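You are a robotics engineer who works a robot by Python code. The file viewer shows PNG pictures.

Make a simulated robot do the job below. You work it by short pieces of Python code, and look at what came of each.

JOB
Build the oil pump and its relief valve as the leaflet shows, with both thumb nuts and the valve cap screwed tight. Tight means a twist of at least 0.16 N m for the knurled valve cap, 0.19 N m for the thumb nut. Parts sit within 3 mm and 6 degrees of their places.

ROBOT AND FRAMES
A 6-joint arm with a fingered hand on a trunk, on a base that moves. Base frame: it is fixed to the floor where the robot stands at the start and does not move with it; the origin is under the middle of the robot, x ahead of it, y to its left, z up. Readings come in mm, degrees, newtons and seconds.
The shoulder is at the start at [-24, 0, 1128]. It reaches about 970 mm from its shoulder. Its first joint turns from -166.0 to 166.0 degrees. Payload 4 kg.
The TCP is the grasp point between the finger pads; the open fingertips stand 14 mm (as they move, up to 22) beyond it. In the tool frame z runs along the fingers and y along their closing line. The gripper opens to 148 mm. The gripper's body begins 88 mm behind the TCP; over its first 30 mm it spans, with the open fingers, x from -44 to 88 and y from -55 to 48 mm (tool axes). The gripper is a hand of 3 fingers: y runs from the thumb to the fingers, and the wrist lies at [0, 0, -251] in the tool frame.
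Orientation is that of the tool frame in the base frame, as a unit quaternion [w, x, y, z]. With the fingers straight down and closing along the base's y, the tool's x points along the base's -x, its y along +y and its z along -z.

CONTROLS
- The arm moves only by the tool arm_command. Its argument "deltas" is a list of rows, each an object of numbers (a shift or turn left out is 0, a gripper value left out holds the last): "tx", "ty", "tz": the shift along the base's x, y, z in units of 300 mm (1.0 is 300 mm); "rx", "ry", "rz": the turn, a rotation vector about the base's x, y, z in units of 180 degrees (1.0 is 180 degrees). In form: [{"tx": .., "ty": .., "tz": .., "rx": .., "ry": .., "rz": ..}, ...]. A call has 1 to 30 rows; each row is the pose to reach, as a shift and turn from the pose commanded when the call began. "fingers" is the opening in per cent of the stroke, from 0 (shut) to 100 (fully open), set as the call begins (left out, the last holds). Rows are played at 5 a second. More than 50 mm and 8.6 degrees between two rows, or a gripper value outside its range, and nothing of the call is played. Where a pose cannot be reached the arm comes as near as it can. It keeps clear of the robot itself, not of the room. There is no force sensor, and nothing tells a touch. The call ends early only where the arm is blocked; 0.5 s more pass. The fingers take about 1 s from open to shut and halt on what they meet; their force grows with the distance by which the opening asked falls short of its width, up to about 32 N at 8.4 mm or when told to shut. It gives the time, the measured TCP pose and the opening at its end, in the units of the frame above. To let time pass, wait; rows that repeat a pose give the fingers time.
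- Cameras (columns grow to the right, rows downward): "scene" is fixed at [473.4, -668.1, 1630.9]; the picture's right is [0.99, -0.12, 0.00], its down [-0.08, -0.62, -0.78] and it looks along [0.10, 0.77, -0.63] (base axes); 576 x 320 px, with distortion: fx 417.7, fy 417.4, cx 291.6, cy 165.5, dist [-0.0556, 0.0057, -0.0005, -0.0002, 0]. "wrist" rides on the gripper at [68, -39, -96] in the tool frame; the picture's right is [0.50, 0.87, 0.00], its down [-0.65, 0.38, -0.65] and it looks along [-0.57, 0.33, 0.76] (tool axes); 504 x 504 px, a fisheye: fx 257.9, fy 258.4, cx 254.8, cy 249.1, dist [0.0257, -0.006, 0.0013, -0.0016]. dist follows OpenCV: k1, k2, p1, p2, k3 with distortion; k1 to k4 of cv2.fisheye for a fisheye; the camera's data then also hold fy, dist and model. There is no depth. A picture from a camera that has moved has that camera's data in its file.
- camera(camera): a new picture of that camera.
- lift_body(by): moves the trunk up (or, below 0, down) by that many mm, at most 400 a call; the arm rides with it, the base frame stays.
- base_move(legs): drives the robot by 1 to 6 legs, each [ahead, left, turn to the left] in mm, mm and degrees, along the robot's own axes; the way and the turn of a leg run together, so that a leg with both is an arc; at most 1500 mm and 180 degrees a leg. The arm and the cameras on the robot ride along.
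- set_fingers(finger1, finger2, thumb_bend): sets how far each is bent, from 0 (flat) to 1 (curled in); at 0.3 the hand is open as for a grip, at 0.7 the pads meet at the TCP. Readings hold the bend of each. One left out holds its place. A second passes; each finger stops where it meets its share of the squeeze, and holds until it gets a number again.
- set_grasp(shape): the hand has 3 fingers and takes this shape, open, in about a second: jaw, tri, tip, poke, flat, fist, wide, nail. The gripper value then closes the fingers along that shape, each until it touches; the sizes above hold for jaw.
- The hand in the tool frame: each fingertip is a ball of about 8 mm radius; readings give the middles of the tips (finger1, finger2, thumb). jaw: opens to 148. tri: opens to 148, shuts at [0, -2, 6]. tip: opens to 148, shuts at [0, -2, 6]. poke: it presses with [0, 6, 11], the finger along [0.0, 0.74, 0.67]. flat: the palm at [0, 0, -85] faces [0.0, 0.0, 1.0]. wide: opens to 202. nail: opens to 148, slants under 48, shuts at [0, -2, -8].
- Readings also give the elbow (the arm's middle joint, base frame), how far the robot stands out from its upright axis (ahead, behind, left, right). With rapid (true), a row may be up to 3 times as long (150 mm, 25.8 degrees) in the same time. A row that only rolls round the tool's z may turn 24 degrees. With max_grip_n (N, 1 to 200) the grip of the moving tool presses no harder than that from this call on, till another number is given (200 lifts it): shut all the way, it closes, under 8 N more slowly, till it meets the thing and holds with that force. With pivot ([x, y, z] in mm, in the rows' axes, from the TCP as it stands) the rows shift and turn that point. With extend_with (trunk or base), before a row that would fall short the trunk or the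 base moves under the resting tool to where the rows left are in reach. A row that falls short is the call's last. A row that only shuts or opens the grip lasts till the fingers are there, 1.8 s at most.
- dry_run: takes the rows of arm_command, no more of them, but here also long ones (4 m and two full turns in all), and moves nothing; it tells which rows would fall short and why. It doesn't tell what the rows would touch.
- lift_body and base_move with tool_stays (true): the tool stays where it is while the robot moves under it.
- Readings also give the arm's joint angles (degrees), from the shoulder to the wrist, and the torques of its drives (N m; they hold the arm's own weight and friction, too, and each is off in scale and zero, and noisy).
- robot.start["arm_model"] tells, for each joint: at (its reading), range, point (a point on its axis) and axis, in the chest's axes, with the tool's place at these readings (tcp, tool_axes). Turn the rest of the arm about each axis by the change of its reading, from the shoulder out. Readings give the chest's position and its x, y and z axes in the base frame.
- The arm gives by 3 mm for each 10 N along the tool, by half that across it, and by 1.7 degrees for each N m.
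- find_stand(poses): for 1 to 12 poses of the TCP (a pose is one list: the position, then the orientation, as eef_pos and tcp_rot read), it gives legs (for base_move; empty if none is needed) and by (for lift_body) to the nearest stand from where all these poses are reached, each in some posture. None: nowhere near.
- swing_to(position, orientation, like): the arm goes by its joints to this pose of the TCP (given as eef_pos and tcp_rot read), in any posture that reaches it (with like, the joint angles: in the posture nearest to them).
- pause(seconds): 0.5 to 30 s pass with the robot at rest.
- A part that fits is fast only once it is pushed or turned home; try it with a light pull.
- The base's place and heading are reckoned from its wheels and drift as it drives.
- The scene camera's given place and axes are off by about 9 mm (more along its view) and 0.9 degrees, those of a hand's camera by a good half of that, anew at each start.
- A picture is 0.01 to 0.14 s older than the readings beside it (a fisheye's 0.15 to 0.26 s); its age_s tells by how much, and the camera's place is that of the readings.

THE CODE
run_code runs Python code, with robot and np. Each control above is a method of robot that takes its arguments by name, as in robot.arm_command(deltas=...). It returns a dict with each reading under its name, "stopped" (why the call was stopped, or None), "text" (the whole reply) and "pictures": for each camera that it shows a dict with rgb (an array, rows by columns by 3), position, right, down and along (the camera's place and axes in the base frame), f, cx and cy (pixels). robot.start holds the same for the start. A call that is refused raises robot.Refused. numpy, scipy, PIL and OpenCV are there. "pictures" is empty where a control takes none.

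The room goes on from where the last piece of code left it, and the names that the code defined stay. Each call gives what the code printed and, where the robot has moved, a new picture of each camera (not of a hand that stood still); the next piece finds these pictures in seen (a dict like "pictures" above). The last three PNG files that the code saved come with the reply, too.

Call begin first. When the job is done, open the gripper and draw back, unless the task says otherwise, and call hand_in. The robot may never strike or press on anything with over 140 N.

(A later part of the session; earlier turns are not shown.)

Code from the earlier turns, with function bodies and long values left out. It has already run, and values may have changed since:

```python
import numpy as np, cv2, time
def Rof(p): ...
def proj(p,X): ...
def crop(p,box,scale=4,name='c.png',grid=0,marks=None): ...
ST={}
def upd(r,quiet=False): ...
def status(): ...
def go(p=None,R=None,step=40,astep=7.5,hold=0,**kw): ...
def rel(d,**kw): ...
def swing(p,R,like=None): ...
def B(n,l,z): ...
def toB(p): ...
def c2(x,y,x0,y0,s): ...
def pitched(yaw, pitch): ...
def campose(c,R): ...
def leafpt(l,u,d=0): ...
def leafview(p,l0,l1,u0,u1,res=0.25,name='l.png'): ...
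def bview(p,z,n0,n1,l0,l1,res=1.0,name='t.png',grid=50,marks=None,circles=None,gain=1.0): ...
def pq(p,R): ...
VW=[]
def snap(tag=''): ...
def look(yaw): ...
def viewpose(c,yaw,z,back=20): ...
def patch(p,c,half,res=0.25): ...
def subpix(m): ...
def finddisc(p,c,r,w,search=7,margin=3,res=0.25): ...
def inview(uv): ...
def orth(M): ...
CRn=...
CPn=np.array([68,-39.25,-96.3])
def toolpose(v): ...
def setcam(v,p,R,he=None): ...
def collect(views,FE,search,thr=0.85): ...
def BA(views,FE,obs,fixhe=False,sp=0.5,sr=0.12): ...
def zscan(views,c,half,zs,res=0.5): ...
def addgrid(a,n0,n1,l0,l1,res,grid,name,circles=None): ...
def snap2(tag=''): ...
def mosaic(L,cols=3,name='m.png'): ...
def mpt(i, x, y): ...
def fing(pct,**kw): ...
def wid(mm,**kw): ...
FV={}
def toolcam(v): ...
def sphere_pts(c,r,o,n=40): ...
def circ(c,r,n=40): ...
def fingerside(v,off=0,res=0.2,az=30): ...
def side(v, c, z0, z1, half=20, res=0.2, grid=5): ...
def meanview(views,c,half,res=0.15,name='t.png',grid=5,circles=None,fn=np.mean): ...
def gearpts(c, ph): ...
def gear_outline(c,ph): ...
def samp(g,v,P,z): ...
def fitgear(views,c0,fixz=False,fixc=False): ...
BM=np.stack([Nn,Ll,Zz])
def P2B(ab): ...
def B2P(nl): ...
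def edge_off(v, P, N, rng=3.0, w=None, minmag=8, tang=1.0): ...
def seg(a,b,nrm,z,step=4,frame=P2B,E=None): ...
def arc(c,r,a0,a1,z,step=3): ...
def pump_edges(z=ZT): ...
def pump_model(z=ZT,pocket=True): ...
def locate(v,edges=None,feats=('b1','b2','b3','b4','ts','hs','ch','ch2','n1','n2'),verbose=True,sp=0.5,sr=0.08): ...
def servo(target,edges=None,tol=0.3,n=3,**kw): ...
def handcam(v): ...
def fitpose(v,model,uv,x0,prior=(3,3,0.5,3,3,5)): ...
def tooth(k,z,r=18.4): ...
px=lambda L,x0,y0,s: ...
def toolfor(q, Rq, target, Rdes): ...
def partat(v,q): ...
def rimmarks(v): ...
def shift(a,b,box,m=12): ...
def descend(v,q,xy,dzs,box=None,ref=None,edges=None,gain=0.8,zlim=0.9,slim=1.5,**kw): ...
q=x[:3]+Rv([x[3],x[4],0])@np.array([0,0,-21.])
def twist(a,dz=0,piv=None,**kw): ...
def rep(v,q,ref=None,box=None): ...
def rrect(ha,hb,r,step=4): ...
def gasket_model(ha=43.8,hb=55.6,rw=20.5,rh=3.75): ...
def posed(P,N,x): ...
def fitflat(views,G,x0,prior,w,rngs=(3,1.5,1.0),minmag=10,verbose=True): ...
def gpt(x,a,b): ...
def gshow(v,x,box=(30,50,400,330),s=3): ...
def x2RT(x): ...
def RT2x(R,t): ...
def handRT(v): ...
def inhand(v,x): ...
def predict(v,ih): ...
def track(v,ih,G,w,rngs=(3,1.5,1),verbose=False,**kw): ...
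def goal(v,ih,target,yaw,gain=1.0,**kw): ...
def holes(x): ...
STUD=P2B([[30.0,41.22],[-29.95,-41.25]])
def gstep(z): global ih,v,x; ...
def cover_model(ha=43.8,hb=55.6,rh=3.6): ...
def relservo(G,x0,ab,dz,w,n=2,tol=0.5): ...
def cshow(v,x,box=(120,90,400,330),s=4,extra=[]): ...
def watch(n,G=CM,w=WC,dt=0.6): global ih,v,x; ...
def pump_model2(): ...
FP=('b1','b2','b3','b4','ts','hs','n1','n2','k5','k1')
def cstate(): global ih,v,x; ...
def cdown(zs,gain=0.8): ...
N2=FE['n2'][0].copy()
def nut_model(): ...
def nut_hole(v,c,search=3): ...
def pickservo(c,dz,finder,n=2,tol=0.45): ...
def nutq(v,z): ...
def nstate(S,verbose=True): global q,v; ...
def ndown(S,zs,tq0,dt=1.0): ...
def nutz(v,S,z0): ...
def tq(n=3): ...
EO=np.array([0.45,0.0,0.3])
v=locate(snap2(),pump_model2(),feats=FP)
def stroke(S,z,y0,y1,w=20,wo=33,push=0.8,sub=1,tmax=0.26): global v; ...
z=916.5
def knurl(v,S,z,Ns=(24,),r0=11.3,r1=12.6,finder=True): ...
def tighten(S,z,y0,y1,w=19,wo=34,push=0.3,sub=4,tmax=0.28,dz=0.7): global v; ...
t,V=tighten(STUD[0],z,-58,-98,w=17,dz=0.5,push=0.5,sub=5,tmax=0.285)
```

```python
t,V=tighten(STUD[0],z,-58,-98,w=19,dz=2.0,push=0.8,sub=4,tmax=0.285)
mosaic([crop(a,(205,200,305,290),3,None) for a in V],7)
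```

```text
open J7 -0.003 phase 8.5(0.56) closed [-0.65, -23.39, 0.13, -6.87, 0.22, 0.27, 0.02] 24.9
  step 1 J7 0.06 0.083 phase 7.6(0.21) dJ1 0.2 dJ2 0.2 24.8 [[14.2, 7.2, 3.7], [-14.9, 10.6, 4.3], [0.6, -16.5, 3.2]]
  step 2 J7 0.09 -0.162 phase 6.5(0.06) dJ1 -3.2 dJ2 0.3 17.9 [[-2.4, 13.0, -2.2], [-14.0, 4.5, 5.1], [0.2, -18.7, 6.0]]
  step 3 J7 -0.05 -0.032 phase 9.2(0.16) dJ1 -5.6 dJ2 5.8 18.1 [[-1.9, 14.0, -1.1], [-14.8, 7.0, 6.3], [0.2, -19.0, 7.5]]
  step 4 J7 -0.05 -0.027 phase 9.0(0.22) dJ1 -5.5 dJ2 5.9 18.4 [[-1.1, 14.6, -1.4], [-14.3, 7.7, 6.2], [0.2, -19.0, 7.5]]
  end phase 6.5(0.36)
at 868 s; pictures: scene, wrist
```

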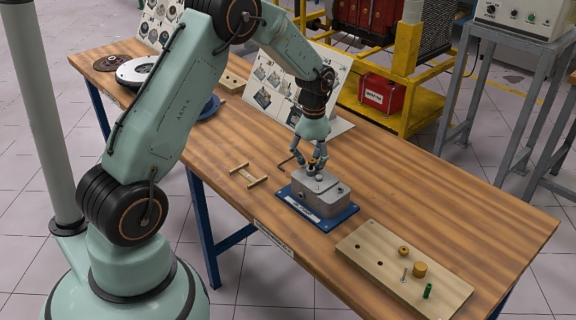

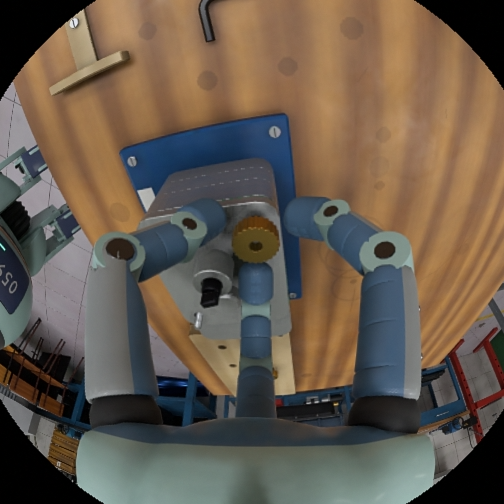

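```python
wid(38); rel([0,0,55],step=15)
# nut 2 goes on with the fingers clear of the blind boss: free range centred on -19 (+-21)
go(B(N2[0],N2[1],972),look(-48),step=30); go(B(N2[0],N2[1],885),step=25); go(B(N2[0],N2[1],858.3),step=9)
v0,qq=pickservo(N2,0.2,nut_hole,n=1,tol=0.6); v0=locate(v0,pump_model2(),feats=('b1','b2','b3','b4','ts','k5'))
wid(20.5); robot.pause(seconds=0.5); v1=snap2(); status()
rel([0,0,8],step=3); robot.pause(seconds=1); v=snap2(); status()
print(nutq(v0,0),nutq(v,0.5),N2[2]-v0['tp'][2])
mosaic([crop(a,(210,195,300,285),4,None,grid=10) for a in (v0,v1,v)])
```

```text
err [-1.68 -0.45 -1.29] score 0.96
  err [ 0.51 -0.48 -0.44] score 0.96
  loc: tcp [ 633.48 -494.08  857.86] -cmd [1.31 0.19 0.85] -read [-0.11 -0.87 -0.35] rot-cmd [-0.13  0.2   0.21] n 0 ['ts'] rms 0.29
t 879.2 pos [801.6 -35.8 857.8] cmd [801.56 -38.08 857.01] rot err [-0.21  0.08  0.14] grip 23.7 tri bend [0.66, 0.66, 0.63]
  joints [29.2, 43.7, 0.0, 87.4, 5.1, 42.6, -44.6] torq [1.91, -25.44, 0.22, -6.49, -0.05, 0.3, 0.02] tips [[14.4, 9.6, 4.8], [-14.6, 7.7, 5.4], [-0.5, -18.6, 4.9]]
t 881.6 pos [800.3 -37.5 867.2] cmd [801.56 -38.08 865.01] rot err [-0.21  0.08  0.14] grip 23.7 tri bend [0.66, 0.66, 0.63]
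  joints [29.3, 42.8, 0.0, 87.7, 5.0, 43.2, -44.7] torq [1.93, -25.21, 0.11, -6.45, -0.05, 0.3, -0.02] tips [[14.4, 9.6, 4.8], [-14.6, 7.7, 5.4], [-0.5, -18.6, 4.9]]
(array([0.14, 0.07, 0.  ]), np.float32(0.9586908)) (array([ 0.15, -0.51,  0.5 ]), np.float32(0.94861376)) -0.28921546581955226
at 882 s; pictures: scene, wrist, m.png
```

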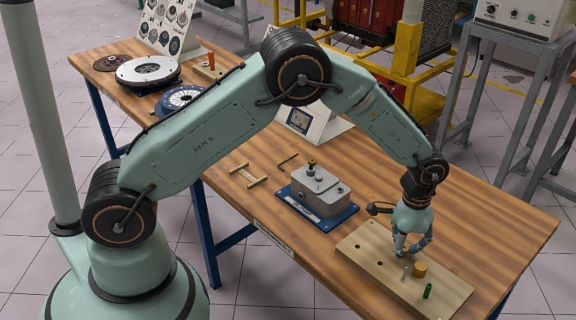

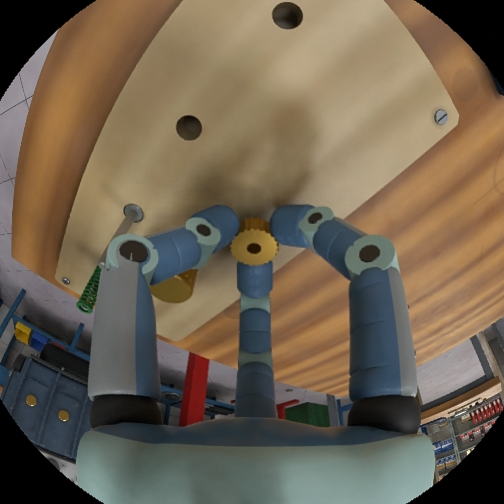

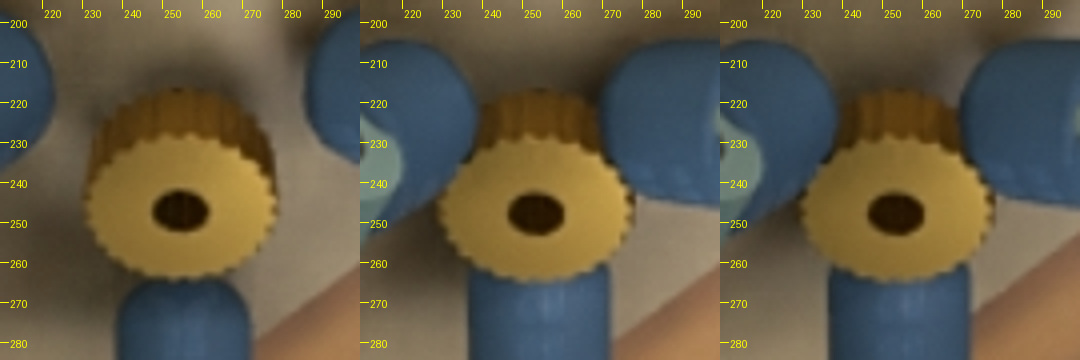

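```python
ZN=0.5; S=STUD[1]
rel([0,0,105],step=25); go(B(*S,972),look(1),step=25); go(B(*S,945),step=10); nstate(S)
EH=[toB(v['tp']-v['cp'])]; tq0=v['rd']['joint torques'][1]
ndown(S,[938,934,932,930.5,929.2],tq0-0.2); tq0=np.mean([a['rd']['joint torques'][1] for a in VW[-3:]])
crop(v,(170,150,340,300),5,'c.png',grid=10,marks=proj(v,np.vstack([circ([*S,z],3,12) for z in(897.6,910.8)])@BM))
```

```text
nut top [ 599.87 -236.9   944.41] -stud [ 1.5  -1.22] q [ 0.36 -0.31] 0.91 ez -1.09 [0.52, -19.51, 0.11, -6.27, -0.04, 0.3, -0.01] 23.6
nut top [ 598.11 -235.19  937.09] -stud [-0.26  0.5 ] q [ 0.36 -0.32] 0.91 ez -0.91 [0.6, -19.47, 0.12, -6.18, -0.03, 0.3, 0.0] 23.6
nut top [ 598.77 -234.61  933.51] -stud [0.4  1.08] q [1.05 0.11] 0.89 ez -0.49 [0.56, -19.48, 0.14, -6.17, -0.01, 0.29, -0.01] 24.4
nut top [ 598.03 -235.71  931.75] -stud [-0.34 -0.02] q [0.96 0.12] 0.89 ez -0.25 [0.6, -19.43, 0.23, -6.07, -0.03, 0.3, -0.02] 24.4
nut top [ 597.96 -235.58  930.54] -stud [-0.41  0.11] q [0.94 0.16] 0.89 ez 0.04 [0.52, -19.69, 0.32, -6.06, -0.04, 0.33, -0.03] 24.4
nut top [ 597.7  -235.19  929.04] -stud [-0.67  0.5 ] q [0.93 0.16] 0.89 ez -0.16 [0.44, -19.44, 0.31, -6.0, -0.05, 0.29, -0.02] 24.4
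at 893 s; pictures: scene, wrist, c.png
```

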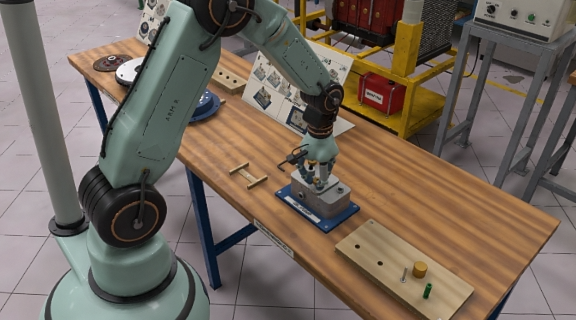

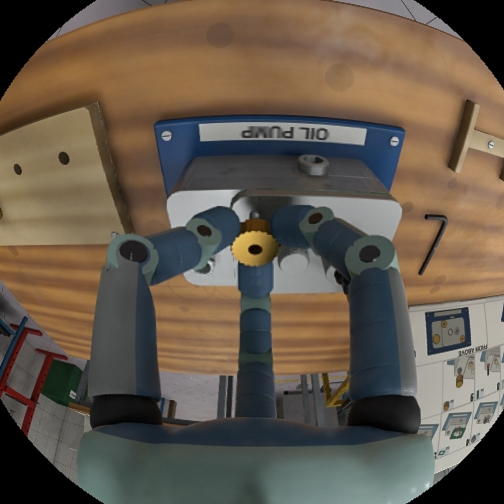

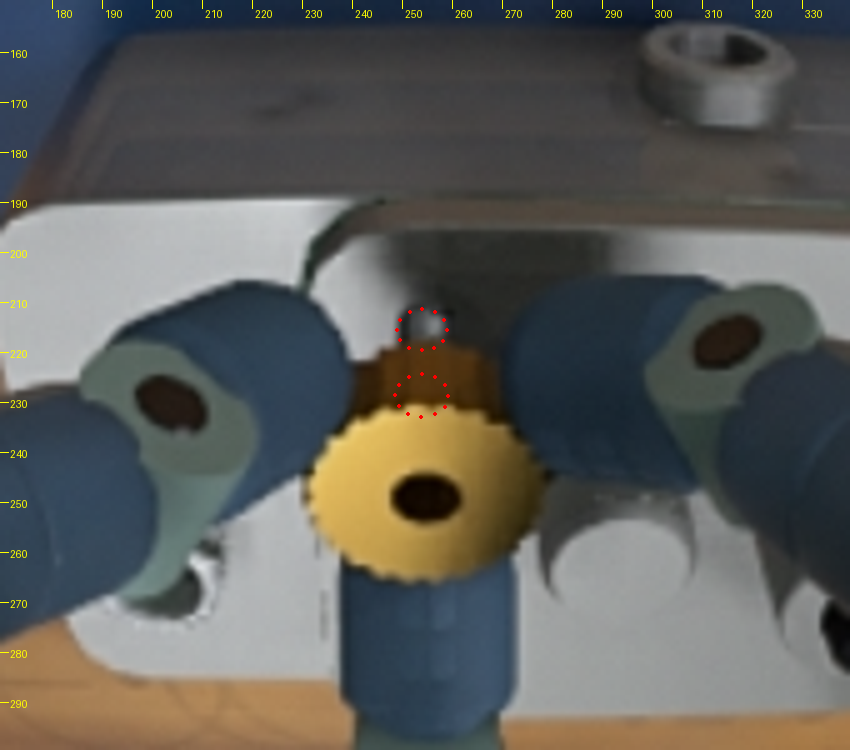

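```python
def ndown2(S,zs,tq0,dt=1.0):
    off=partat(v,q)-toB(v['tp']); e=np.mean(EH[-4:],0)
    for z in zs:
        go(B(*(S-off[:2]-e[:2]),z-ZN),step=2.5); p=nstate(S); d=toB(v['tp']-v['cp']); print('     nutz %.2f'%nutz(v,S,p[2])[0])
        if v['rd']['joint torques'][1]>tq0+dt or d[2]>1.8: print('CONTACT'); return False
    return True
ndown2(S,[928,926.5,925,923.5,922,920.8,919.6,918.4],tq0)
```

```text
nut top [ 597.66 -235.19  927.89] -stud [-0.71  0.5 ] q [0.93 0.17] 0.89 ez -0.11 [0.64, -19.65, 0.07, -6.03, -0.03, 0.29, 0.0] 24.4
     nutz 927.10
nut top [ 598.05 -235.47  926.65] -stud [-0.32  0.22] q [0.99 0.16] 0.89 ez 0.15 [0.54, -19.11, 0.15, -5.52, -0.02, 0.44, 0.01] 24.4
     nutz 926.29
nut top [ 598.36 -235.35  925.43] -stud [-0.01  0.33] q [0.99 0.17] 0.89 ez 0.43 [0.34, -18.83, 0.16, -5.25, 0.02, 0.7, 0.0] 24.4
     nutz 925.43
nut top [ 598.41 -235.29  923.29] -stud [0.04 0.4 ] q [0.98 0.17] 0.89 ez -0.21 [0.34, -19.3, 0.25, -5.62, 0.0, 0.5, 0.0] 24.4
     nutz 923.34
nut top [ 598.63 -235.46  921.96] -stud [0.26 0.23] q [0.94 0.17] 0.89 ez -0.04 [0.61, -19.48, 0.15, -5.81, -0.03, 0.4, -0.01] 24.4
     nutz 922.27
nut top [ 598.79 -235.44  920.83] -stud [0.42 0.24] q [0.92 0.17] 0.89 ez 0.03 [0.31, -19.65, 0.23, -5.51, 0.02, 0.48, -0.01] 24.4
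     nutz 921.31
nut top [ 598.94 -235.84  919.1 ] -stud [ 0.57 -0.15] q [0.78 0.04] 0.89 ez -0.50 [0.35, -19.05, 0.2, -5.27, 0.04, 0.65, -0.02] 24.4
     nutz 919.75
nut top [ 599.31 -235.73  918.83] -stud [ 0.94 -0.05] q [1.04 0.07] 0.89 ez 0.43 [0.38, -18.03, 0.21, -5.02, -0.02, 0.55, -0.02] 23.9
     nutz 919.90
CONTACT
at 901 s; pictures: scene, wrist
```

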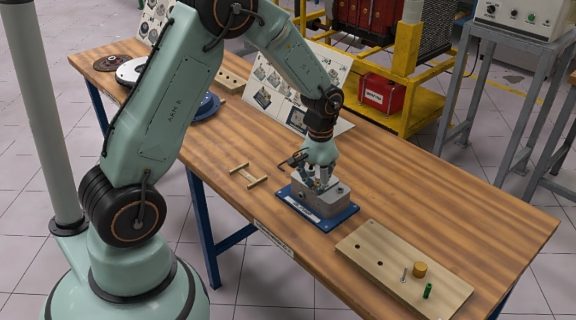

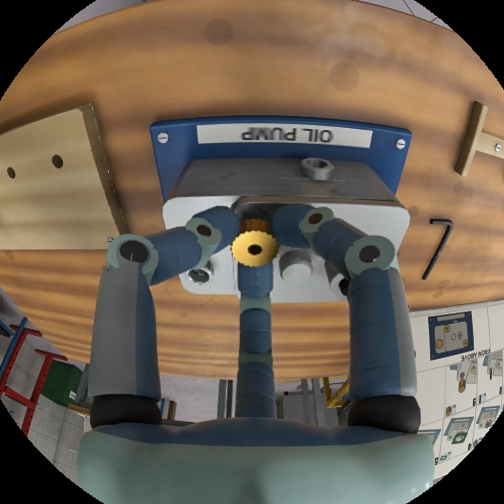

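```python
e=np.mean(EH[-4:],0); piv=B(*(S-e[:2]),ST['cp'][2])
for i in range(2): twist(-20,0,piv,astep=5); nstate(S)
wid(34); EO[:]=[e[0],e[1],-0.1]
def stroke(S,z,y0,y1,w=20.5,wo=34,push=0.8,dz=0.2):
    global v
    c=np.r_[S,z+dz]-EO
    go(B(*c),look(y0),astep=8)
    v=locate(snap2(),pump_model2(),feats=FP,verbose=False); z0,lat,s=nutz(v,S,z); t0=v['rd']['joint torques']; ph=knurl(v,S,z)[1][0][2]
    d=toB(v['tp']-v['cp']); EO[:]=0.7*EO+0.3*d
    wid(w)
    r=go(B(c[0],c[1],c[2]-push),look(y1),astep=6); j=r['joint torques'][6]
    v=locate(snap2(),pump_model2(),feats=FP,verbose=False); z1,_,_=nutz(v,S,z); T=v['rd']['joint torques']
    print('z %.2f -> %.2f ph %.1f'%(z0,z1,ph),'J7',j,T[6],'dJ1 %.1f dJ2 %.1f'%(T[0]-t0[0],T[1]-t0[1]),'grip',v['rd']['grip_width'])
    ve=v; wid(wo); zz=(z0+z1)/2
    return (zz if abs(zz-z)<1.2 else z),(T[6]+j)/2,ve
z=919.7
for i in range(18):
    z,t,ve=stroke(S,z,2,-40)
    if abs(t)>0.09: break
crop(ve,(190,190,340,310),5,'c.png',grid=10)
```

```text
nut top [ 598.94 -236.01  918.81] -stud [ 0.57 -0.33] q [0.64 0.02] 0.73 ez 0.41 [0.5, -17.77, 0.17, -5.1, 0.04, 0.37, 0.0] 24.2
nut top [ 598.99 -236.36  918.87] -stud [ 0.62 -0.68] q [0.9  0.01] 0.90 ez 0.47 [0.36, -19.26, 0.11, -5.5, 0.04, 0.48, -0.03] 24.3
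z 919.78 -> 919.80 ph 11.6 J7 -0.03 0.0 dJ1 -1.3 dJ2 0.6 grip 23.4
z 919.77 -> 919.63 ph 3.5 J7 0.05 0.01 dJ1 -0.8 dJ2 -1.0 grip 24.4
z 919.59 -> 919.42 ph 13.0 J7 0.03 -0.02 dJ1 -0.2 dJ2 -1.5 grip 24.7
z 919.63 -> 919.50 ph 13.3 J7 0.02 -0.03 dJ1 0.1 dJ2 -1.1 grip 23.3
z 919.40 -> 919.54 ph 4.7 J7 0.03 -0.02 dJ1 -0.2 dJ2 -0.7 grip 24.7
z 919.29 -> 919.32 ph 13.9 J7 0.0 -0.04 dJ1 -0.0 dJ2 0.1 grip 24.6
z 919.18 -> 919.22 ph 15.0 J7 -0.05 -0.02 dJ1 -0.6 dJ2 0.9 grip 24.1
z 919.05 -> 918.93 ph 5.5 J7 -0.02 -0.02 dJ1 -0.2 dJ2 0.1 grip 20.5
z 918.98 -> 918.74 ph 8.0 J7 -0.04 0.02 dJ1 0.3 dJ2 1.1 grip 23.8
z 918.95 -> 918.64 ph 0.8 J7 0.0 -0.02 dJ1 0.3 dJ2 -0.5 grip 23.5
z 918.68 -> 918.66 ph 0.4 J7 -0.01 -0.01 dJ1 0.1 dJ2 -0.4 grip 22.8
z 918.67 -> 918.70 ph 6.3 J7 -0.01 -0.03 dJ1 0.1 dJ2 -0.0 grip 24.9
z 918.52 -> 918.58 ph 1.3 J7 -0.03 -0.04 dJ1 -0.2 dJ2 -1.2 grip 23.4
z 918.48 -> 918.53 ph 1.2 J7 -0.03 -0.02 dJ1 -0.3 dJ2 0.4 grip 22.7
z 918.16 -> 918.23 ph 6.0 J7 -0.03 -0.02 dJ1 0.2 dJ2 -0.6 grip 24.7
z 918.38 -> 918.12 ph 14.7 J7 0.03 -0.02 dJ1 0.2 dJ2 -2.0 grip 24.8
z 918.13 -> 918.00 ph 14.2 J7 -0.03 -0.01 dJ1 -0.2 dJ2 0.2 grip 23.0
z 917.99 -> 918.11 ph 4.7 J7 -0.03 -0.01 dJ1 0.2 dJ2 0.2 grip 22.2
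at 1034 s; pictures: scene, wrist, c.png
```

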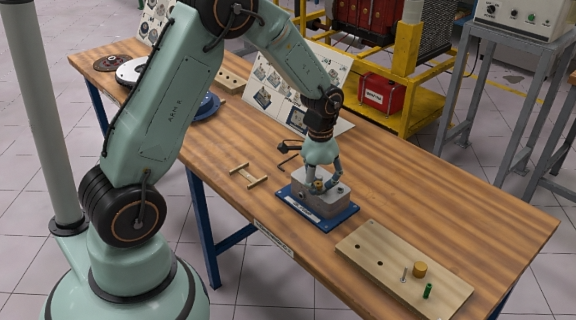

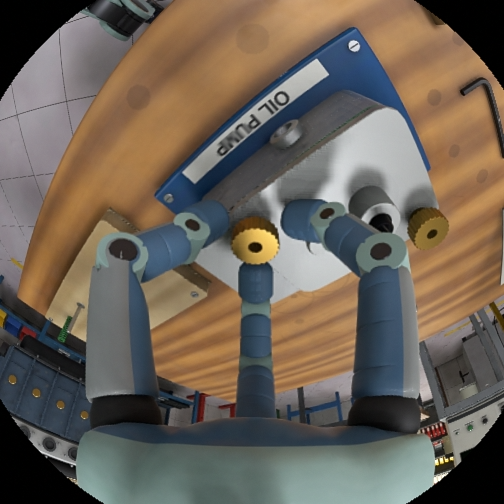

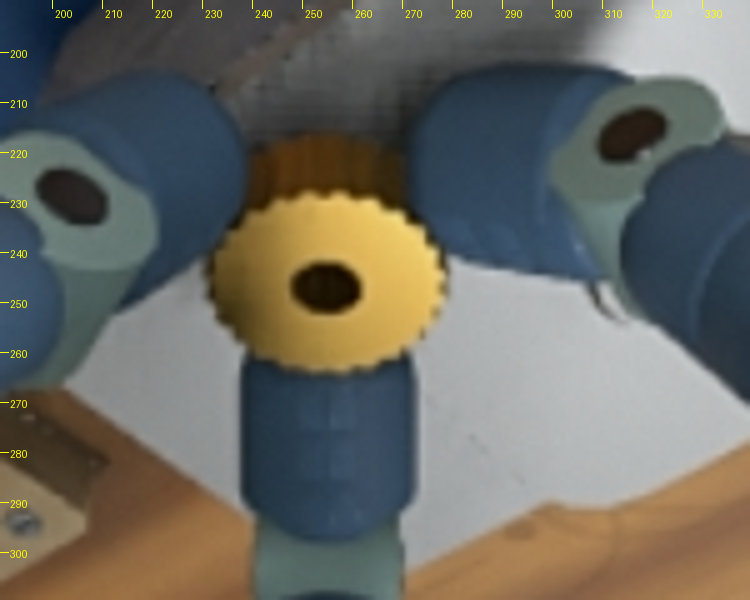

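```python
for i in range(26):
    z,t,ve=stroke(S,z,2,-40)
    if abs(t)>0.07: break
crop(ve,(190,190,340,310),4,'c.png',grid=10)
```

```text
z 917.92 -> 917.89 ph 13.2 J7 0.0 -0.02 dJ1 -0.2 dJ2 0.1 grip 23.7
z 917.86 -> 917.69 ph 14.3 J7 -0.01 -0.03 dJ1 0.0 dJ2 -0.4 grip 23.2
z 917.56 -> 917.69 ph 5.0 J7 0.04 0.0 dJ1 0.1 dJ2 1.6 grip 23.1
z 917.56 -> 917.48 ph 14.1 J7 -0.02 -0.03 dJ1 -0.1 dJ2 -1.8 grip 25.1
z 917.44 -> 917.42 ph 13.6 J7 -0.02 -0.01 dJ1 0.2 dJ2 -0.0 grip 22.5
z 917.24 -> 917.47 ph 5.2 J7 0.02 -0.02 dJ1 -0.0 dJ2 -0.1 grip 24.7
z 917.17 -> 917.02 ph 1.3 J7 -0.03 0.02 dJ1 -1.2 dJ2 -0.7 grip 23.0
z 917.06 -> 917.02 ph 0.5 J7 0.05 -0.01 dJ1 -0.2 dJ2 -0.1 grip 23.7
z 917.00 -> 917.06 ph 5.2 J7 -0.02 0.0 dJ1 0.1 dJ2 -0.8 grip 23.9
z 916.90 -> 916.92 ph 14.7 J7 -0.03 -0.01 dJ1 -0.0 dJ2 -0.1 grip 23.5
z 916.82 -> 916.87 ph 0.1 J7 0.04 -0.02 dJ1 0.0 dJ2 -0.1 grip 22.2
z 916.70 -> 916.62 ph 5.9 J7 -0.03 -0.02 dJ1 0.1 dJ2 0.0 grip 23.9
z 916.60 -> 916.37 ph 13.8 J7 0.01 -0.03 dJ1 0.2 dJ2 -0.0 grip 23.7
z 916.45 -> 916.39 ph 0.4 J7 0.04 -0.01 dJ1 -1.3 dJ2 -0.2 grip 24.7
z 916.31 -> 916.30 ph 5.2 J7 0.03 -0.04 dJ1 0.2 dJ2 -0.2 grip 24.4
z 916.37 -> 916.22 ph 0.8 J7 0.01 -0.02 dJ1 0.2 dJ2 0.5 grip 21.3
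z 916.17 -> 915.96 ph 3.1 J7 -0.03 -0.02 dJ1 0.0 dJ2 0.7 grip 21.8
z 916.01 -> 915.94 ph 1.6 J7 0.0 0.0 dJ1 -0.8 dJ2 1.3 grip 23.3
z 916.02 -> 916.02 ph 8.4 J7 0.03 0.05 dJ1 -0.2 dJ2 -0.2 grip 25.2
z 915.97 -> 915.84 ph 6.6 J7 0.06 0.08 dJ1 0.2 dJ2 -0.3 grip 24.3
z 915.81 -> 915.76 ph 8.5 J7 0.2 0.14 dJ1 0.4 dJ2 0.0 grip 24.3
at 1177 s; pictures: scene, wrist, c.png
```

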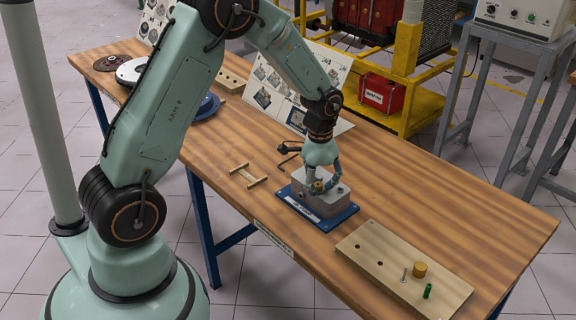

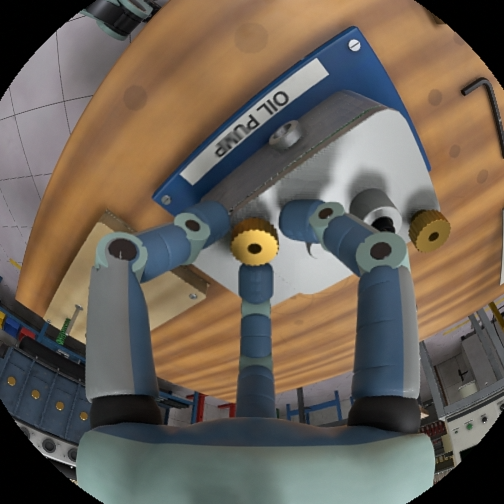

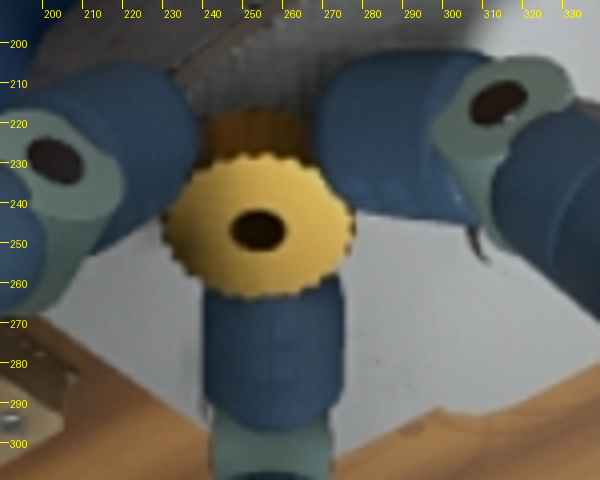

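```python
z=915.8
t,V=tighten(S,z,2,-38,w=19.5,dz=0.5,push=0.6,sub=4,tmax=0.29)
```

```text
open J7 -0.007 phase 13.4(0.56) closed [0.62, -20.29, 0.21, -5.96, -0.07, 0.23, -0.07] 22.1
  step 1 J7 0.12 0.082 phase 13.0(0.38) dJ1 -0.8 dJ2 0.7 22.3 [[16.0, 8.1, 4.5], [-15.1, 9.0, 4.7], [-0.2, -18.2, 5.1]]
  step 2 J7 0.15 0.177 phase 6.4(0.35) dJ1 -0.5 dJ2 0.3 22.3 [[15.1, 9.3, 5.3], [-16.2, 8.6, 6.1], [-0.2, -18.2, 5.1]]
  step 3 J7 0.17 0.227 phase 0.3(0.29) dJ1 -0.2 dJ2 -1.4 22.6 [[16.9, 9.0, 4.7], [-14.8, 9.1, 5.1], [-0.2, -18.2, 5.1]]
  step 4 J7 0.09 0.012 phase 1.0(0.48) dJ1 -2.1 dJ2 0.6 22.7 [[16.2, 10.3, 5.0], [-15.4, 6.9, 4.9], [-0.2, -18.2, 5.1]]
  end phase 1.3(0.47)
at 1197 s; pictures: scene, wrist
```

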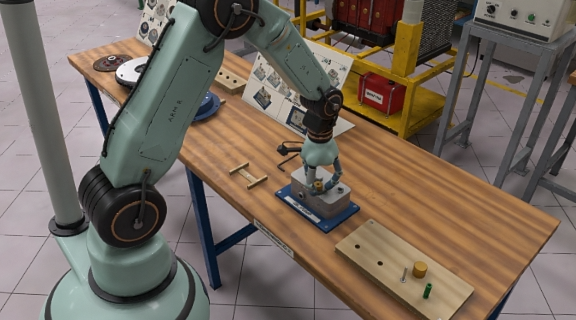

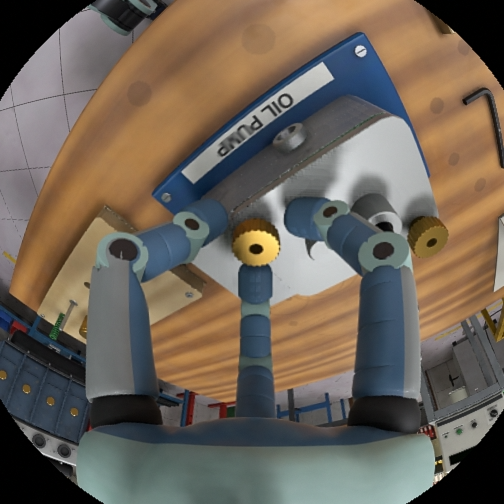

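```python
def phase_open(S,z):
    a=locate(snap2(),pump_model2(),feats=FP,verbose=False); return knurl(a,S,z)[1][0][2]
def hard(S,z,y0,y1,w,dz,push=0.5,astep=6,wo=34,**kw):
    c=np.r_[S,z+dz]-EO
    go(B(*c),look(y0),astep=8); p0=phase_open(S,z); a=VW[-1]; t0=np.array(a['rd']['joint torques']); EO[:]=0.7*EO+0.3*toB(a['tp']-a['cp'])
    wid(w,**kw)
    r=go(B(c[0],c[1],c[2]-push),look(y1),astep=astep); J=[r['joint torques'][6]]
    for i in range(2): r=robot.camera(camera='scene'); J.append(r['joint torques'][6] if 'joint torques' in r else np.nan)
    r=upd(robot.pause(seconds=0.5)); J.append(r['joint torques'][6]); T=np.array(r['joint torques'])-t0; g=r['grip_width']; tips=r['fingertips']
    wid(wo,max_grip_n=200); go(B(*c),look(y0),astep=8); p1=phase_open(S,z)
    print('w',w,'dz',dz,'phase %.1f -> %.1f  turned %.1f (mod 15)'%(p0,p1,(p0-p1+2)%15-2),'J7',J,'dJ1 %.1f dJ2 %.1f'%(T[0],T[1]),g,tips)
    return J
for w,dz in ((19.5,0.8),(18.5,0.8),(20.5,0.8)):
    J=hard(S,z,2,-22,w,dz)
    if np.nanmean(J)>0.27: break
```

```text
w 19.5 dz 0.8 phase 1.6 -> 1.5  turned 0.1 (mod 15) J7 [0.1, nan, nan, 0.1] dJ1 -0.7 dJ2 -2.4 22.8 [[16.0, 7.0, 6.0], [-13.3, 8.5, 4.5], [0.0, -18.0, 5.4]]
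w 18.5 dz 0.8 phase 1.5 -> 0.9  turned 0.6 (mod 15) J7 [0.14, nan, nan, 0.2] dJ1 0.6 dJ2 0.1 24.3 [[15.8, 6.5, 4.0], [-14.5, 9.2, 3.9], [-0.4, -17.6, 4.1]]
w 20.5 dz 0.8 phase 0.9 -> 0.8  turned 0.1 (mod 15) J7 [0.09, nan, nan, 0.08] dJ1 1.3 dJ2 0.6 24.2 [[15.5, 6.9, 4.4], [-14.1, 10.3, 4.9], [0.1, -18.2, 5.8]]
at 1218 s; pictures: scene, wrist
```

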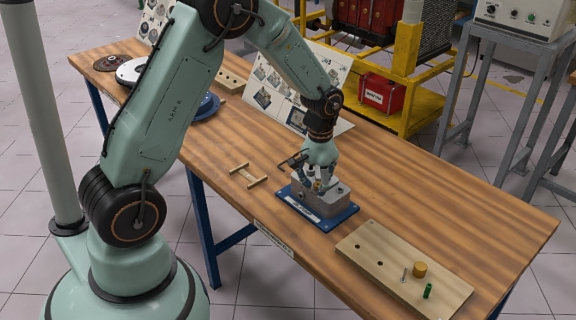

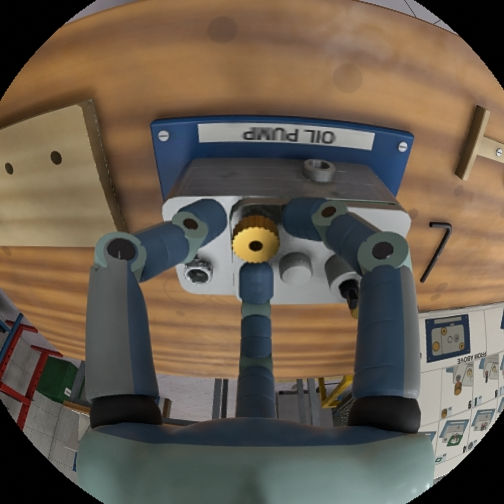

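```python
rel([0,0,55],step=15); go(B(540,-330,972),look(0))
for sh in ('jaw','wide'):
    upd(robot.set_grasp(shape=sh))
    for w in (40,24,12):
        r=wid(w); FV[sh,w]=snap2('f'); print(sh,w,ST['r']['grip_width'],ST['r']['bend'],ST['r']['fingertips'])
upd(robot.set_grasp(shape='jaw'))
for b in (0.6,0.65):
    r=upd(robot.set_fingers(finger1=b,finger2=b,thumb_bend=b)); FV['b',b]=snap2('f'); print(b,ST['r']['grip_width'],ST['r']['shape'],ST['r']['bend'],ST['r']['fingertips'])
mosaic([fingerside(FV[k],9) for k in (('tri',24),('jaw',24),('wide',24),('jaw',12),('b',0.6),('b',0.65))],3)
```

```text
jaw 40 40.0 [0.59, 0.59, 0.59] [[24.4, 14.5, 5.6], [-24.0, 13.6, 6.2], [0.7, -27.3, 6.2]]
jaw 24 22.7 [0.64, 0.64, 0.64] [[16.6, 10.8, 6.5], [-16.3, 9.8, 6.2], [0.2, -20.5, 5.8]]
jaw 12 11.5 [0.67, 0.67, 0.67] [[12.7, 6.4, 5.7], [-11.7, 7.0, 6.3], [0.4, -14.2, 6.8]]
wide 40 53.9 [0.56, 0.56, 0.56] [[29.9, 17.1, 5.7], [-30.0, 17.6, 6.1], [-0.2, -34.9, 6.2]]
wide 24 32.7 [0.61, 0.61, 0.61] [[20.7, 12.1, 6.0], [-20.9, 11.4, 5.1], [-0.1, -24.4, 5.7]]
wide 12 15.9 [0.66, 0.66, 0.66] [[14.1, 8.6, 6.5], [-14.7, 7.6, 5.9], [0.6, -15.8, 5.1]]
0.6 30.8 fingers [0.6, 0.6, 0.59] [[23.3, 13.4, 5.7], [-23.0, 13.0, 6.0], [0.4, -27.9, 5.2]]
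0.65 15.4 fingers [0.65, 0.65, 0.64] [[14.9, 8.9, 5.7], [-14.8, 8.7, 6.4], [-0.3, -18.1, 6.0]]
at 1239 s; pictures: scene, wrist, m.png
```

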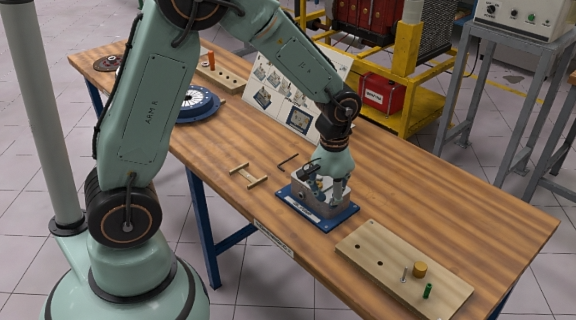

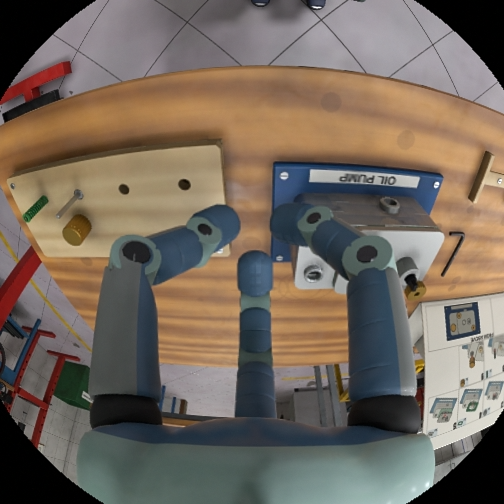

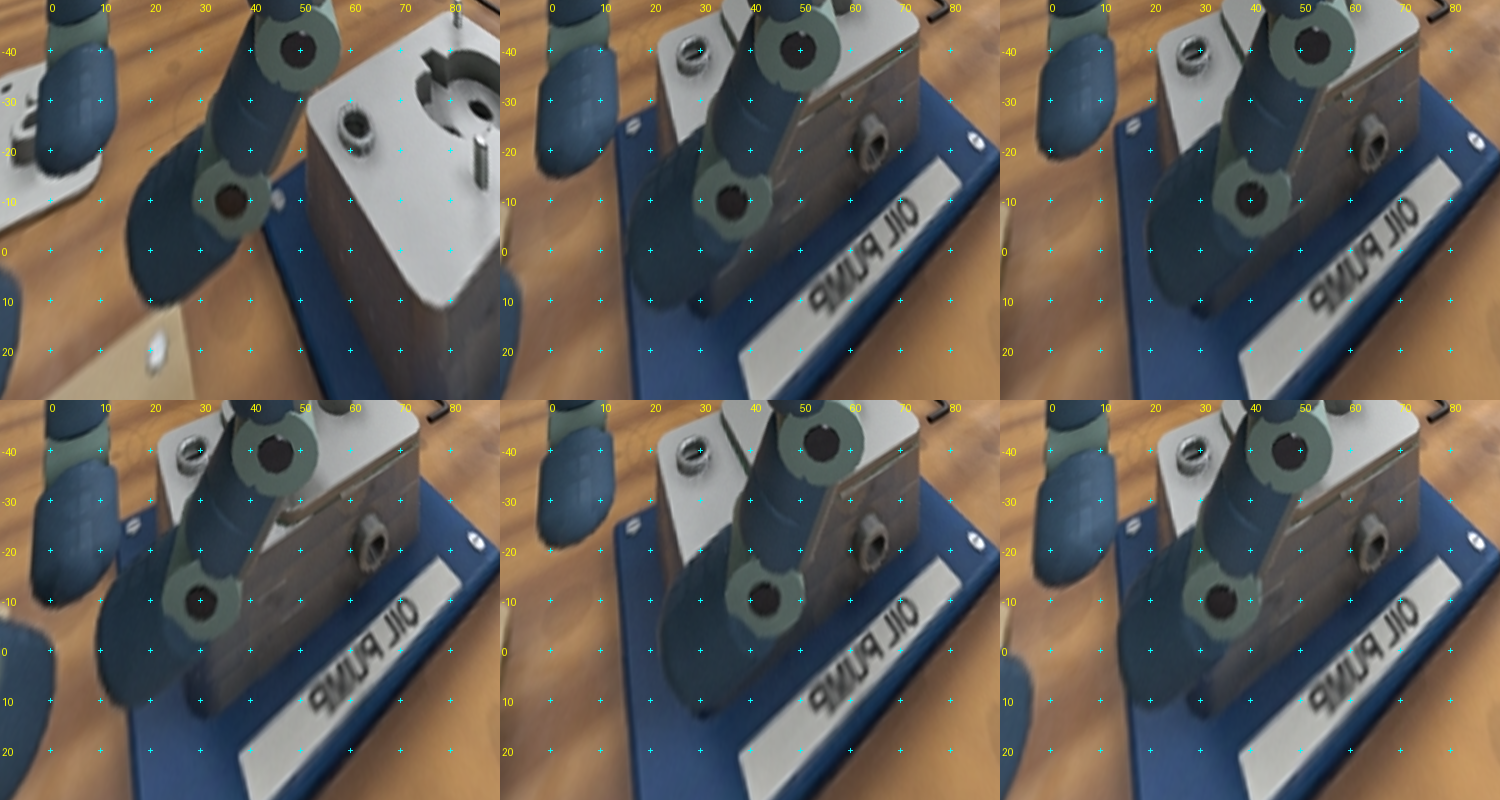

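```python
upd(robot.set_grasp(shape='tri')); wid(36)
go(B(*S,972),look(2)); go(B(*(np.r_[S,930]-EO)),step=15); go(B(*(np.r_[S,z+0.5]-EO)),step=7)
def curve(S,z,y0,dy,n,w,dz,push=0.0,wo=35,tmax=0.3,zt=None,**kw):
    c=np.r_[S,z+dz]-EO
    go(B(*c),look(y0),astep=8); p0=phase_open(S,z); a=VW[-1]; t0=np.array(a['rd']['joint torques']); EO[:]=0.7*EO+0.3*toB(a['tp']-a['cp'])
    r=wid(w,**kw); print('closed',r['joint torques'],r['grip_width'],r['fingertips'])
    V=[]
    for k in range(1,n+1):
        r=go(B(c[0],c[1],c[2]-push),look(y0+dy*k)); T=np.array(r['joint torques'])-t0; a=dict(r['pictures']['wrist']) if r['pictures'] else None; V.append(a)
        print('  ',y0+dy*k,'J7 %.2f'%r['joint torques'][6],'dJ1 %.1f dJ2 %.1f'%(T[0],T[1]),r['grip_width'],r['fingertips'])
        if r['joint torques'][6]>tmax or abs(T[1])>12: break
    wid(wo,max_grip_n=200); go(B(*c),look(y0),astep=8); p1=phase_open(S,z)
    print('w',w,'dz',dz,'phase %.1f -> %.1f  turned %.1f (mod 15)'%(p0,p1,(p0-p1+2)%15-2)); return V
V=curve(S,z,2,-5,7,15,0.0)
```

```text
closed [-0.01, -21.49, 0.04, -6.76, 0.24, 0.09, 0.03] 27.3 [[15.3, 7.7, 2.8], [-14.0, 10.5, 3.8], [-0.2, -16.5, 4.1]]
   -3 J7 0.04 dJ1 -0.6 dJ2 -2.3 27.2 [[15.9, 6.5, 3.2], [-14.1, 10.2, 4.3], [-0.2, -16.5, 4.1]]
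   -8 J7 0.08 dJ1 0.6 dJ2 -2.6 26.9 [[15.9, 6.5, 3.2], [-14.0, 12.6, 3.5], [0.0, -16.3, 3.4]]
   -13 J7 0.19 dJ1 0.5 dJ2 -2.6 27.1 [[15.5, 5.2, 3.4], [-15.2, 10.7, 3.7], [0.0, -16.3, 3.4]]
   -18 J7 0.23 dJ1 1.4 dJ2 -2.8 27.1 [[14.8, 5.5, 3.4], [-17.0, 7.3, 3.9], [0.0, -16.3, 3.4]]
   -23 J7 0.19 dJ1 0.4 dJ2 -2.3 27.1 [[14.8, 5.5, 3.4], [-17.0, 7.3, 3.9], [0.0, -16.3, 3.4]]
   -28 J7 0.20 dJ1 1.7 dJ2 -2.7 27.5 [[11.2, 12.8, 3.0], [-15.9, 6.5, 4.5], [0.0, -16.3, 3.4]]
   -33 J7 0.21 dJ1 1.1 dJ2 -1.8 27.9 [[11.8, 11.2, 3.0], [-14.6, 8.5, 3.3], [0.0, -16.3, 3.4]]
w 15 dz 0.0 phase 0.5 -> 13.9  turned 1.6 (mod 15)
at 1255 s; pictures: scene, wrist
```

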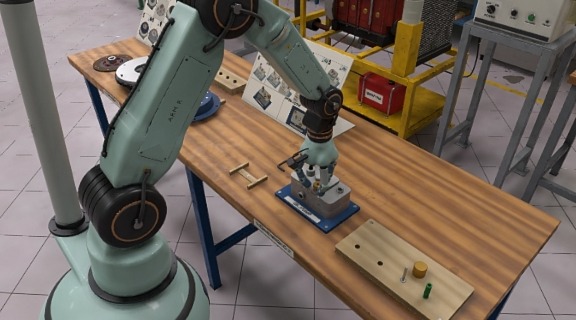

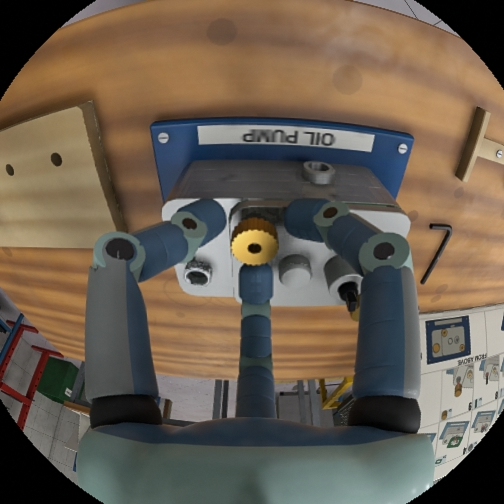

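```python
def prep(a):
    a=dict(a); a['pos0']=np.array(a['position']); a['R0']=orth(Rof(a)); Rc=a['R0']@CRn.T; setcam(a,a['pos0']-Rc@CPn,Rc); return a
for a in V:
    if a: print(knurl(prep(a),S,z))
mosaic([crop(a,(205,200,305,290),4,None) for a in V if a],4)
```

```text
Traceback (most recent call last):
  File "code98", line 6, in <module>
    mosaic([crop(a,(205,200,305,290),4,None) for a in V if a],4)
    ~~~~~~^^^^^^^^^^^^^^^^^^^^^^^^^^^^^^^^^^^^^^^^^^^^^^^^^^^^^^
  File "code20", line 5, in mosaic
    L=[np.array(x['rgb'] if isinstance(x,dict) else x) for x in L]; L+=[L[0]*0]*((-len(L))%cols)
                                                                        ~^^^
IndexError: list index out of range
at 1255 s; pictures: none, as the robot has not moved
```

```python
def curve(S,z,y0,dy,n,w,dz,push=0.0,wo=35,tmax=0.3,kn=None,**kw):
    kn=kn or (lambda a:knurl(a,S,z)[1][0])
    c=np.r_[S,z+dz]-EO
    go(B(*c),look(y0),astep=8); a=locate(snap2(),pump_model2(),feats=FP,verbose=False); p0=kn(a)[2]; t0=np.array(a['rd']['joint torques']); EO[:]=0.7*EO+0.3*toB(a['tp']-a['cp'])
    r=wid(w,**kw); print('phase',p0,'closed',r['joint torques'],r['grip_width'],r['fingertips'])
    V=[]
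    for k in range(1,n+1):
        r=go(B(c[0],c[1],c[2]-push),look(y0+dy*k)); j=r['joint torques'][6]; a=snap2(); V.append(a); r=a['rd']; T=np.array(r['joint torques'])-t0; K=kn(a)
        print('  ',y0+dy*k,'J7 %.2f %.2f'%(j,r['joint torques'][6]),'ph %.1f(%.2f)'%(K[2],K[1]),'dJ1 %.1f dJ2 %.1f'%(T[0],T[1]),r['grip_width'],r['fingertips'])
        if (j+r['joint torques'][6])/2>tmax or abs(T[1])>12: break
    wid(wo,max_grip_n=200); go(B(*c),look(y0),astep=8); a=locate(snap2(),pump_model2(),feats=FP,verbose=False); p1=kn(a)[2]
    print('w',w,'dz',dz,'phase %.1f -> %.1f'%(p0,p1)); return V
V=curve(S,z,2,-5,8,15,0.0)
mosaic([crop(a,(205,200,305,290),4,None) for a in V],4)
```

```text
phase 13.9 closed [-0.11, -19.64, 0.12, -6.45, 0.1, -0.03, -0.02] 20.9 [[14.0, 8.4, 4.7], [-15.6, 8.7, 4.4], [0.2, -16.8, 4.9]]
   -3 J7 -0.02 -0.01 ph 14.0(0.37) dJ1 0.6 dJ2 -0.4 20.5 [[14.6, 8.2, 4.8], [-14.9, 10.2, 4.7], [-0.7, -16.6, 4.9]]
   -8 J7 0.09 0.10 ph 13.3(0.29) dJ1 -0.5 dJ2 -0.5 20.3 [[14.6, 8.2, 4.8], [-14.1, 10.6, 4.6], [-0.7, -16.6, 4.9]]
   -13 J7 0.26 0.21 ph 13.1(0.33) dJ1 -1.2 dJ2 -2.1 20.2 [[15.3, 8.1, 5.0], [-14.1, 10.6, 4.6], [-0.7, -16.6, 4.9]]
   -18 J7 0.24 0.26 ph 6.3(0.28) dJ1 -0.6 dJ2 -0.6 19.8 [[13.7, 8.5, 5.6], [-15.4, 10.2, 5.2], [-0.7, -16.6, 4.9]]
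   -23 J7 0.30 0.26 ph 0.2(0.26) dJ1 -0.8 dJ2 -1.4 19.8 [[13.7, 8.5, 5.6], [-15.4, 10.2, 5.2], [-0.7, -16.6, 4.9]]
   -28 J7 0.33 0.27 ph 10.1(0.34) dJ1 -0.3 dJ2 -1.8 19.9 [[13.6, 9.6, 4.8], [-16.1, 8.8, 5.9], [-0.7, -16.6, 4.9]]
w 15 dz 0.0 phase 13.9 -> 11.0
at 1266 s; pictures: scene, wrist, m.png
```

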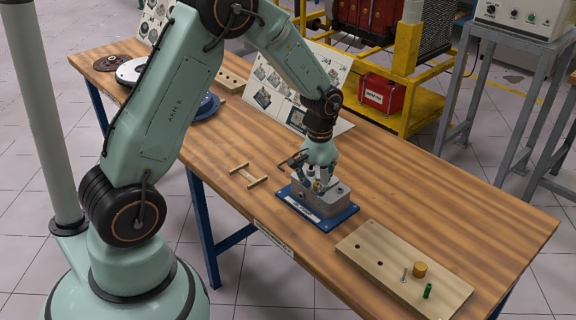

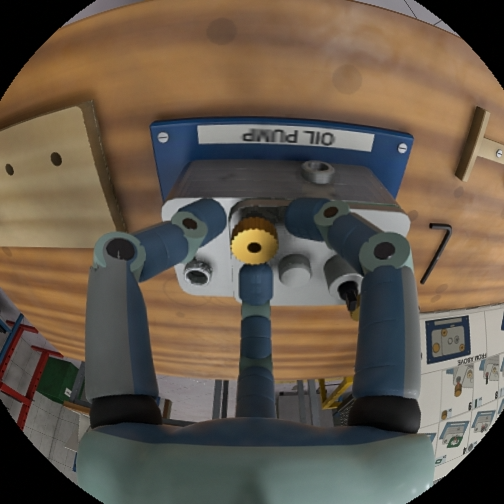

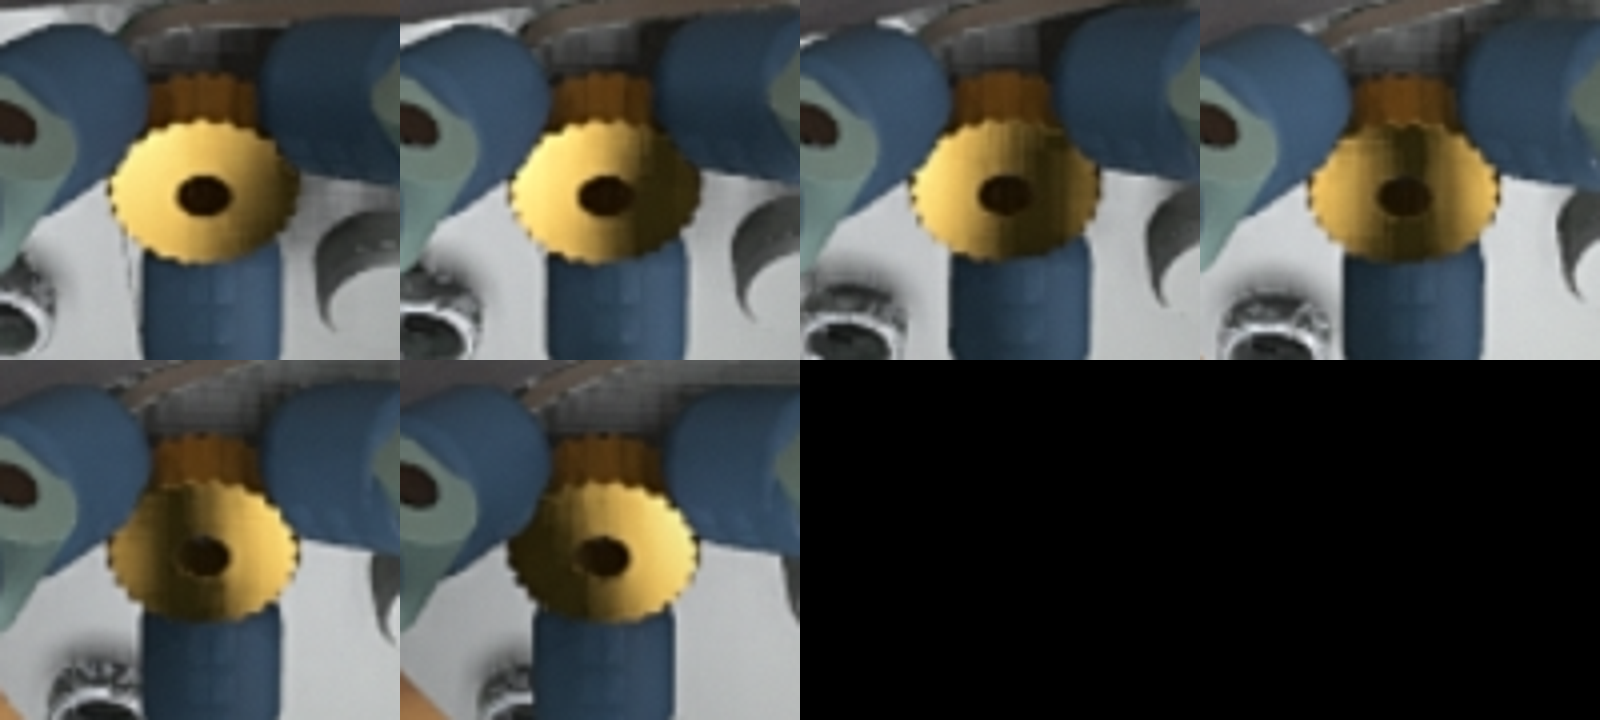

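```python
wid(38); rel([0,0,50],step=15); S=STUD[0]; z=916.1; EO[:]=[0.45,0,0.3]
go(B(*S,968),look(-58)); wid(35); go(B(*(np.r_[S,932]-EO)),step=15); go(B(*(np.r_[S,z]-EO)),step=7)
V=curve(S,z,-58,-5,8,15,0.0,tmax=0.285)
```

```text
phase 6.4 closed [0.49, -23.46, 0.11, -6.45, -0.07, 0.41, -0.02] 21.8 [[14.2, 8.1, 5.4], [-15.3, 8.7, 4.9], [0.0, -17.4, 5.2]]
   -63 J7 0.05 0.09 ph 6.1(0.46) dJ1 -0.6 dJ2 -2.0 21.9 [[15.0, 7.2, 5.5], [-13.6, 10.6, 5.3], [0.0, -17.4, 5.2]]
   -68 J7 0.28 0.24 ph 5.5(0.42) dJ1 -1.6 dJ2 -3.2 22.1 [[15.0, 7.2, 5.5], [-13.6, 10.6, 5.3], [0.0, -17.4, 5.2]]
   -73 J7 0.26 0.31 ph 12.8(0.38) dJ1 0.2 dJ2 -3.4 22.1 [[15.3, 7.7, 5.3], [-15.4, 9.0, 4.6], [0.0, -17.4, 5.2]]
w 15 dz 0.0 phase 6.4 -> 13.8
at 1282 s; pictures: scene, wrist
```

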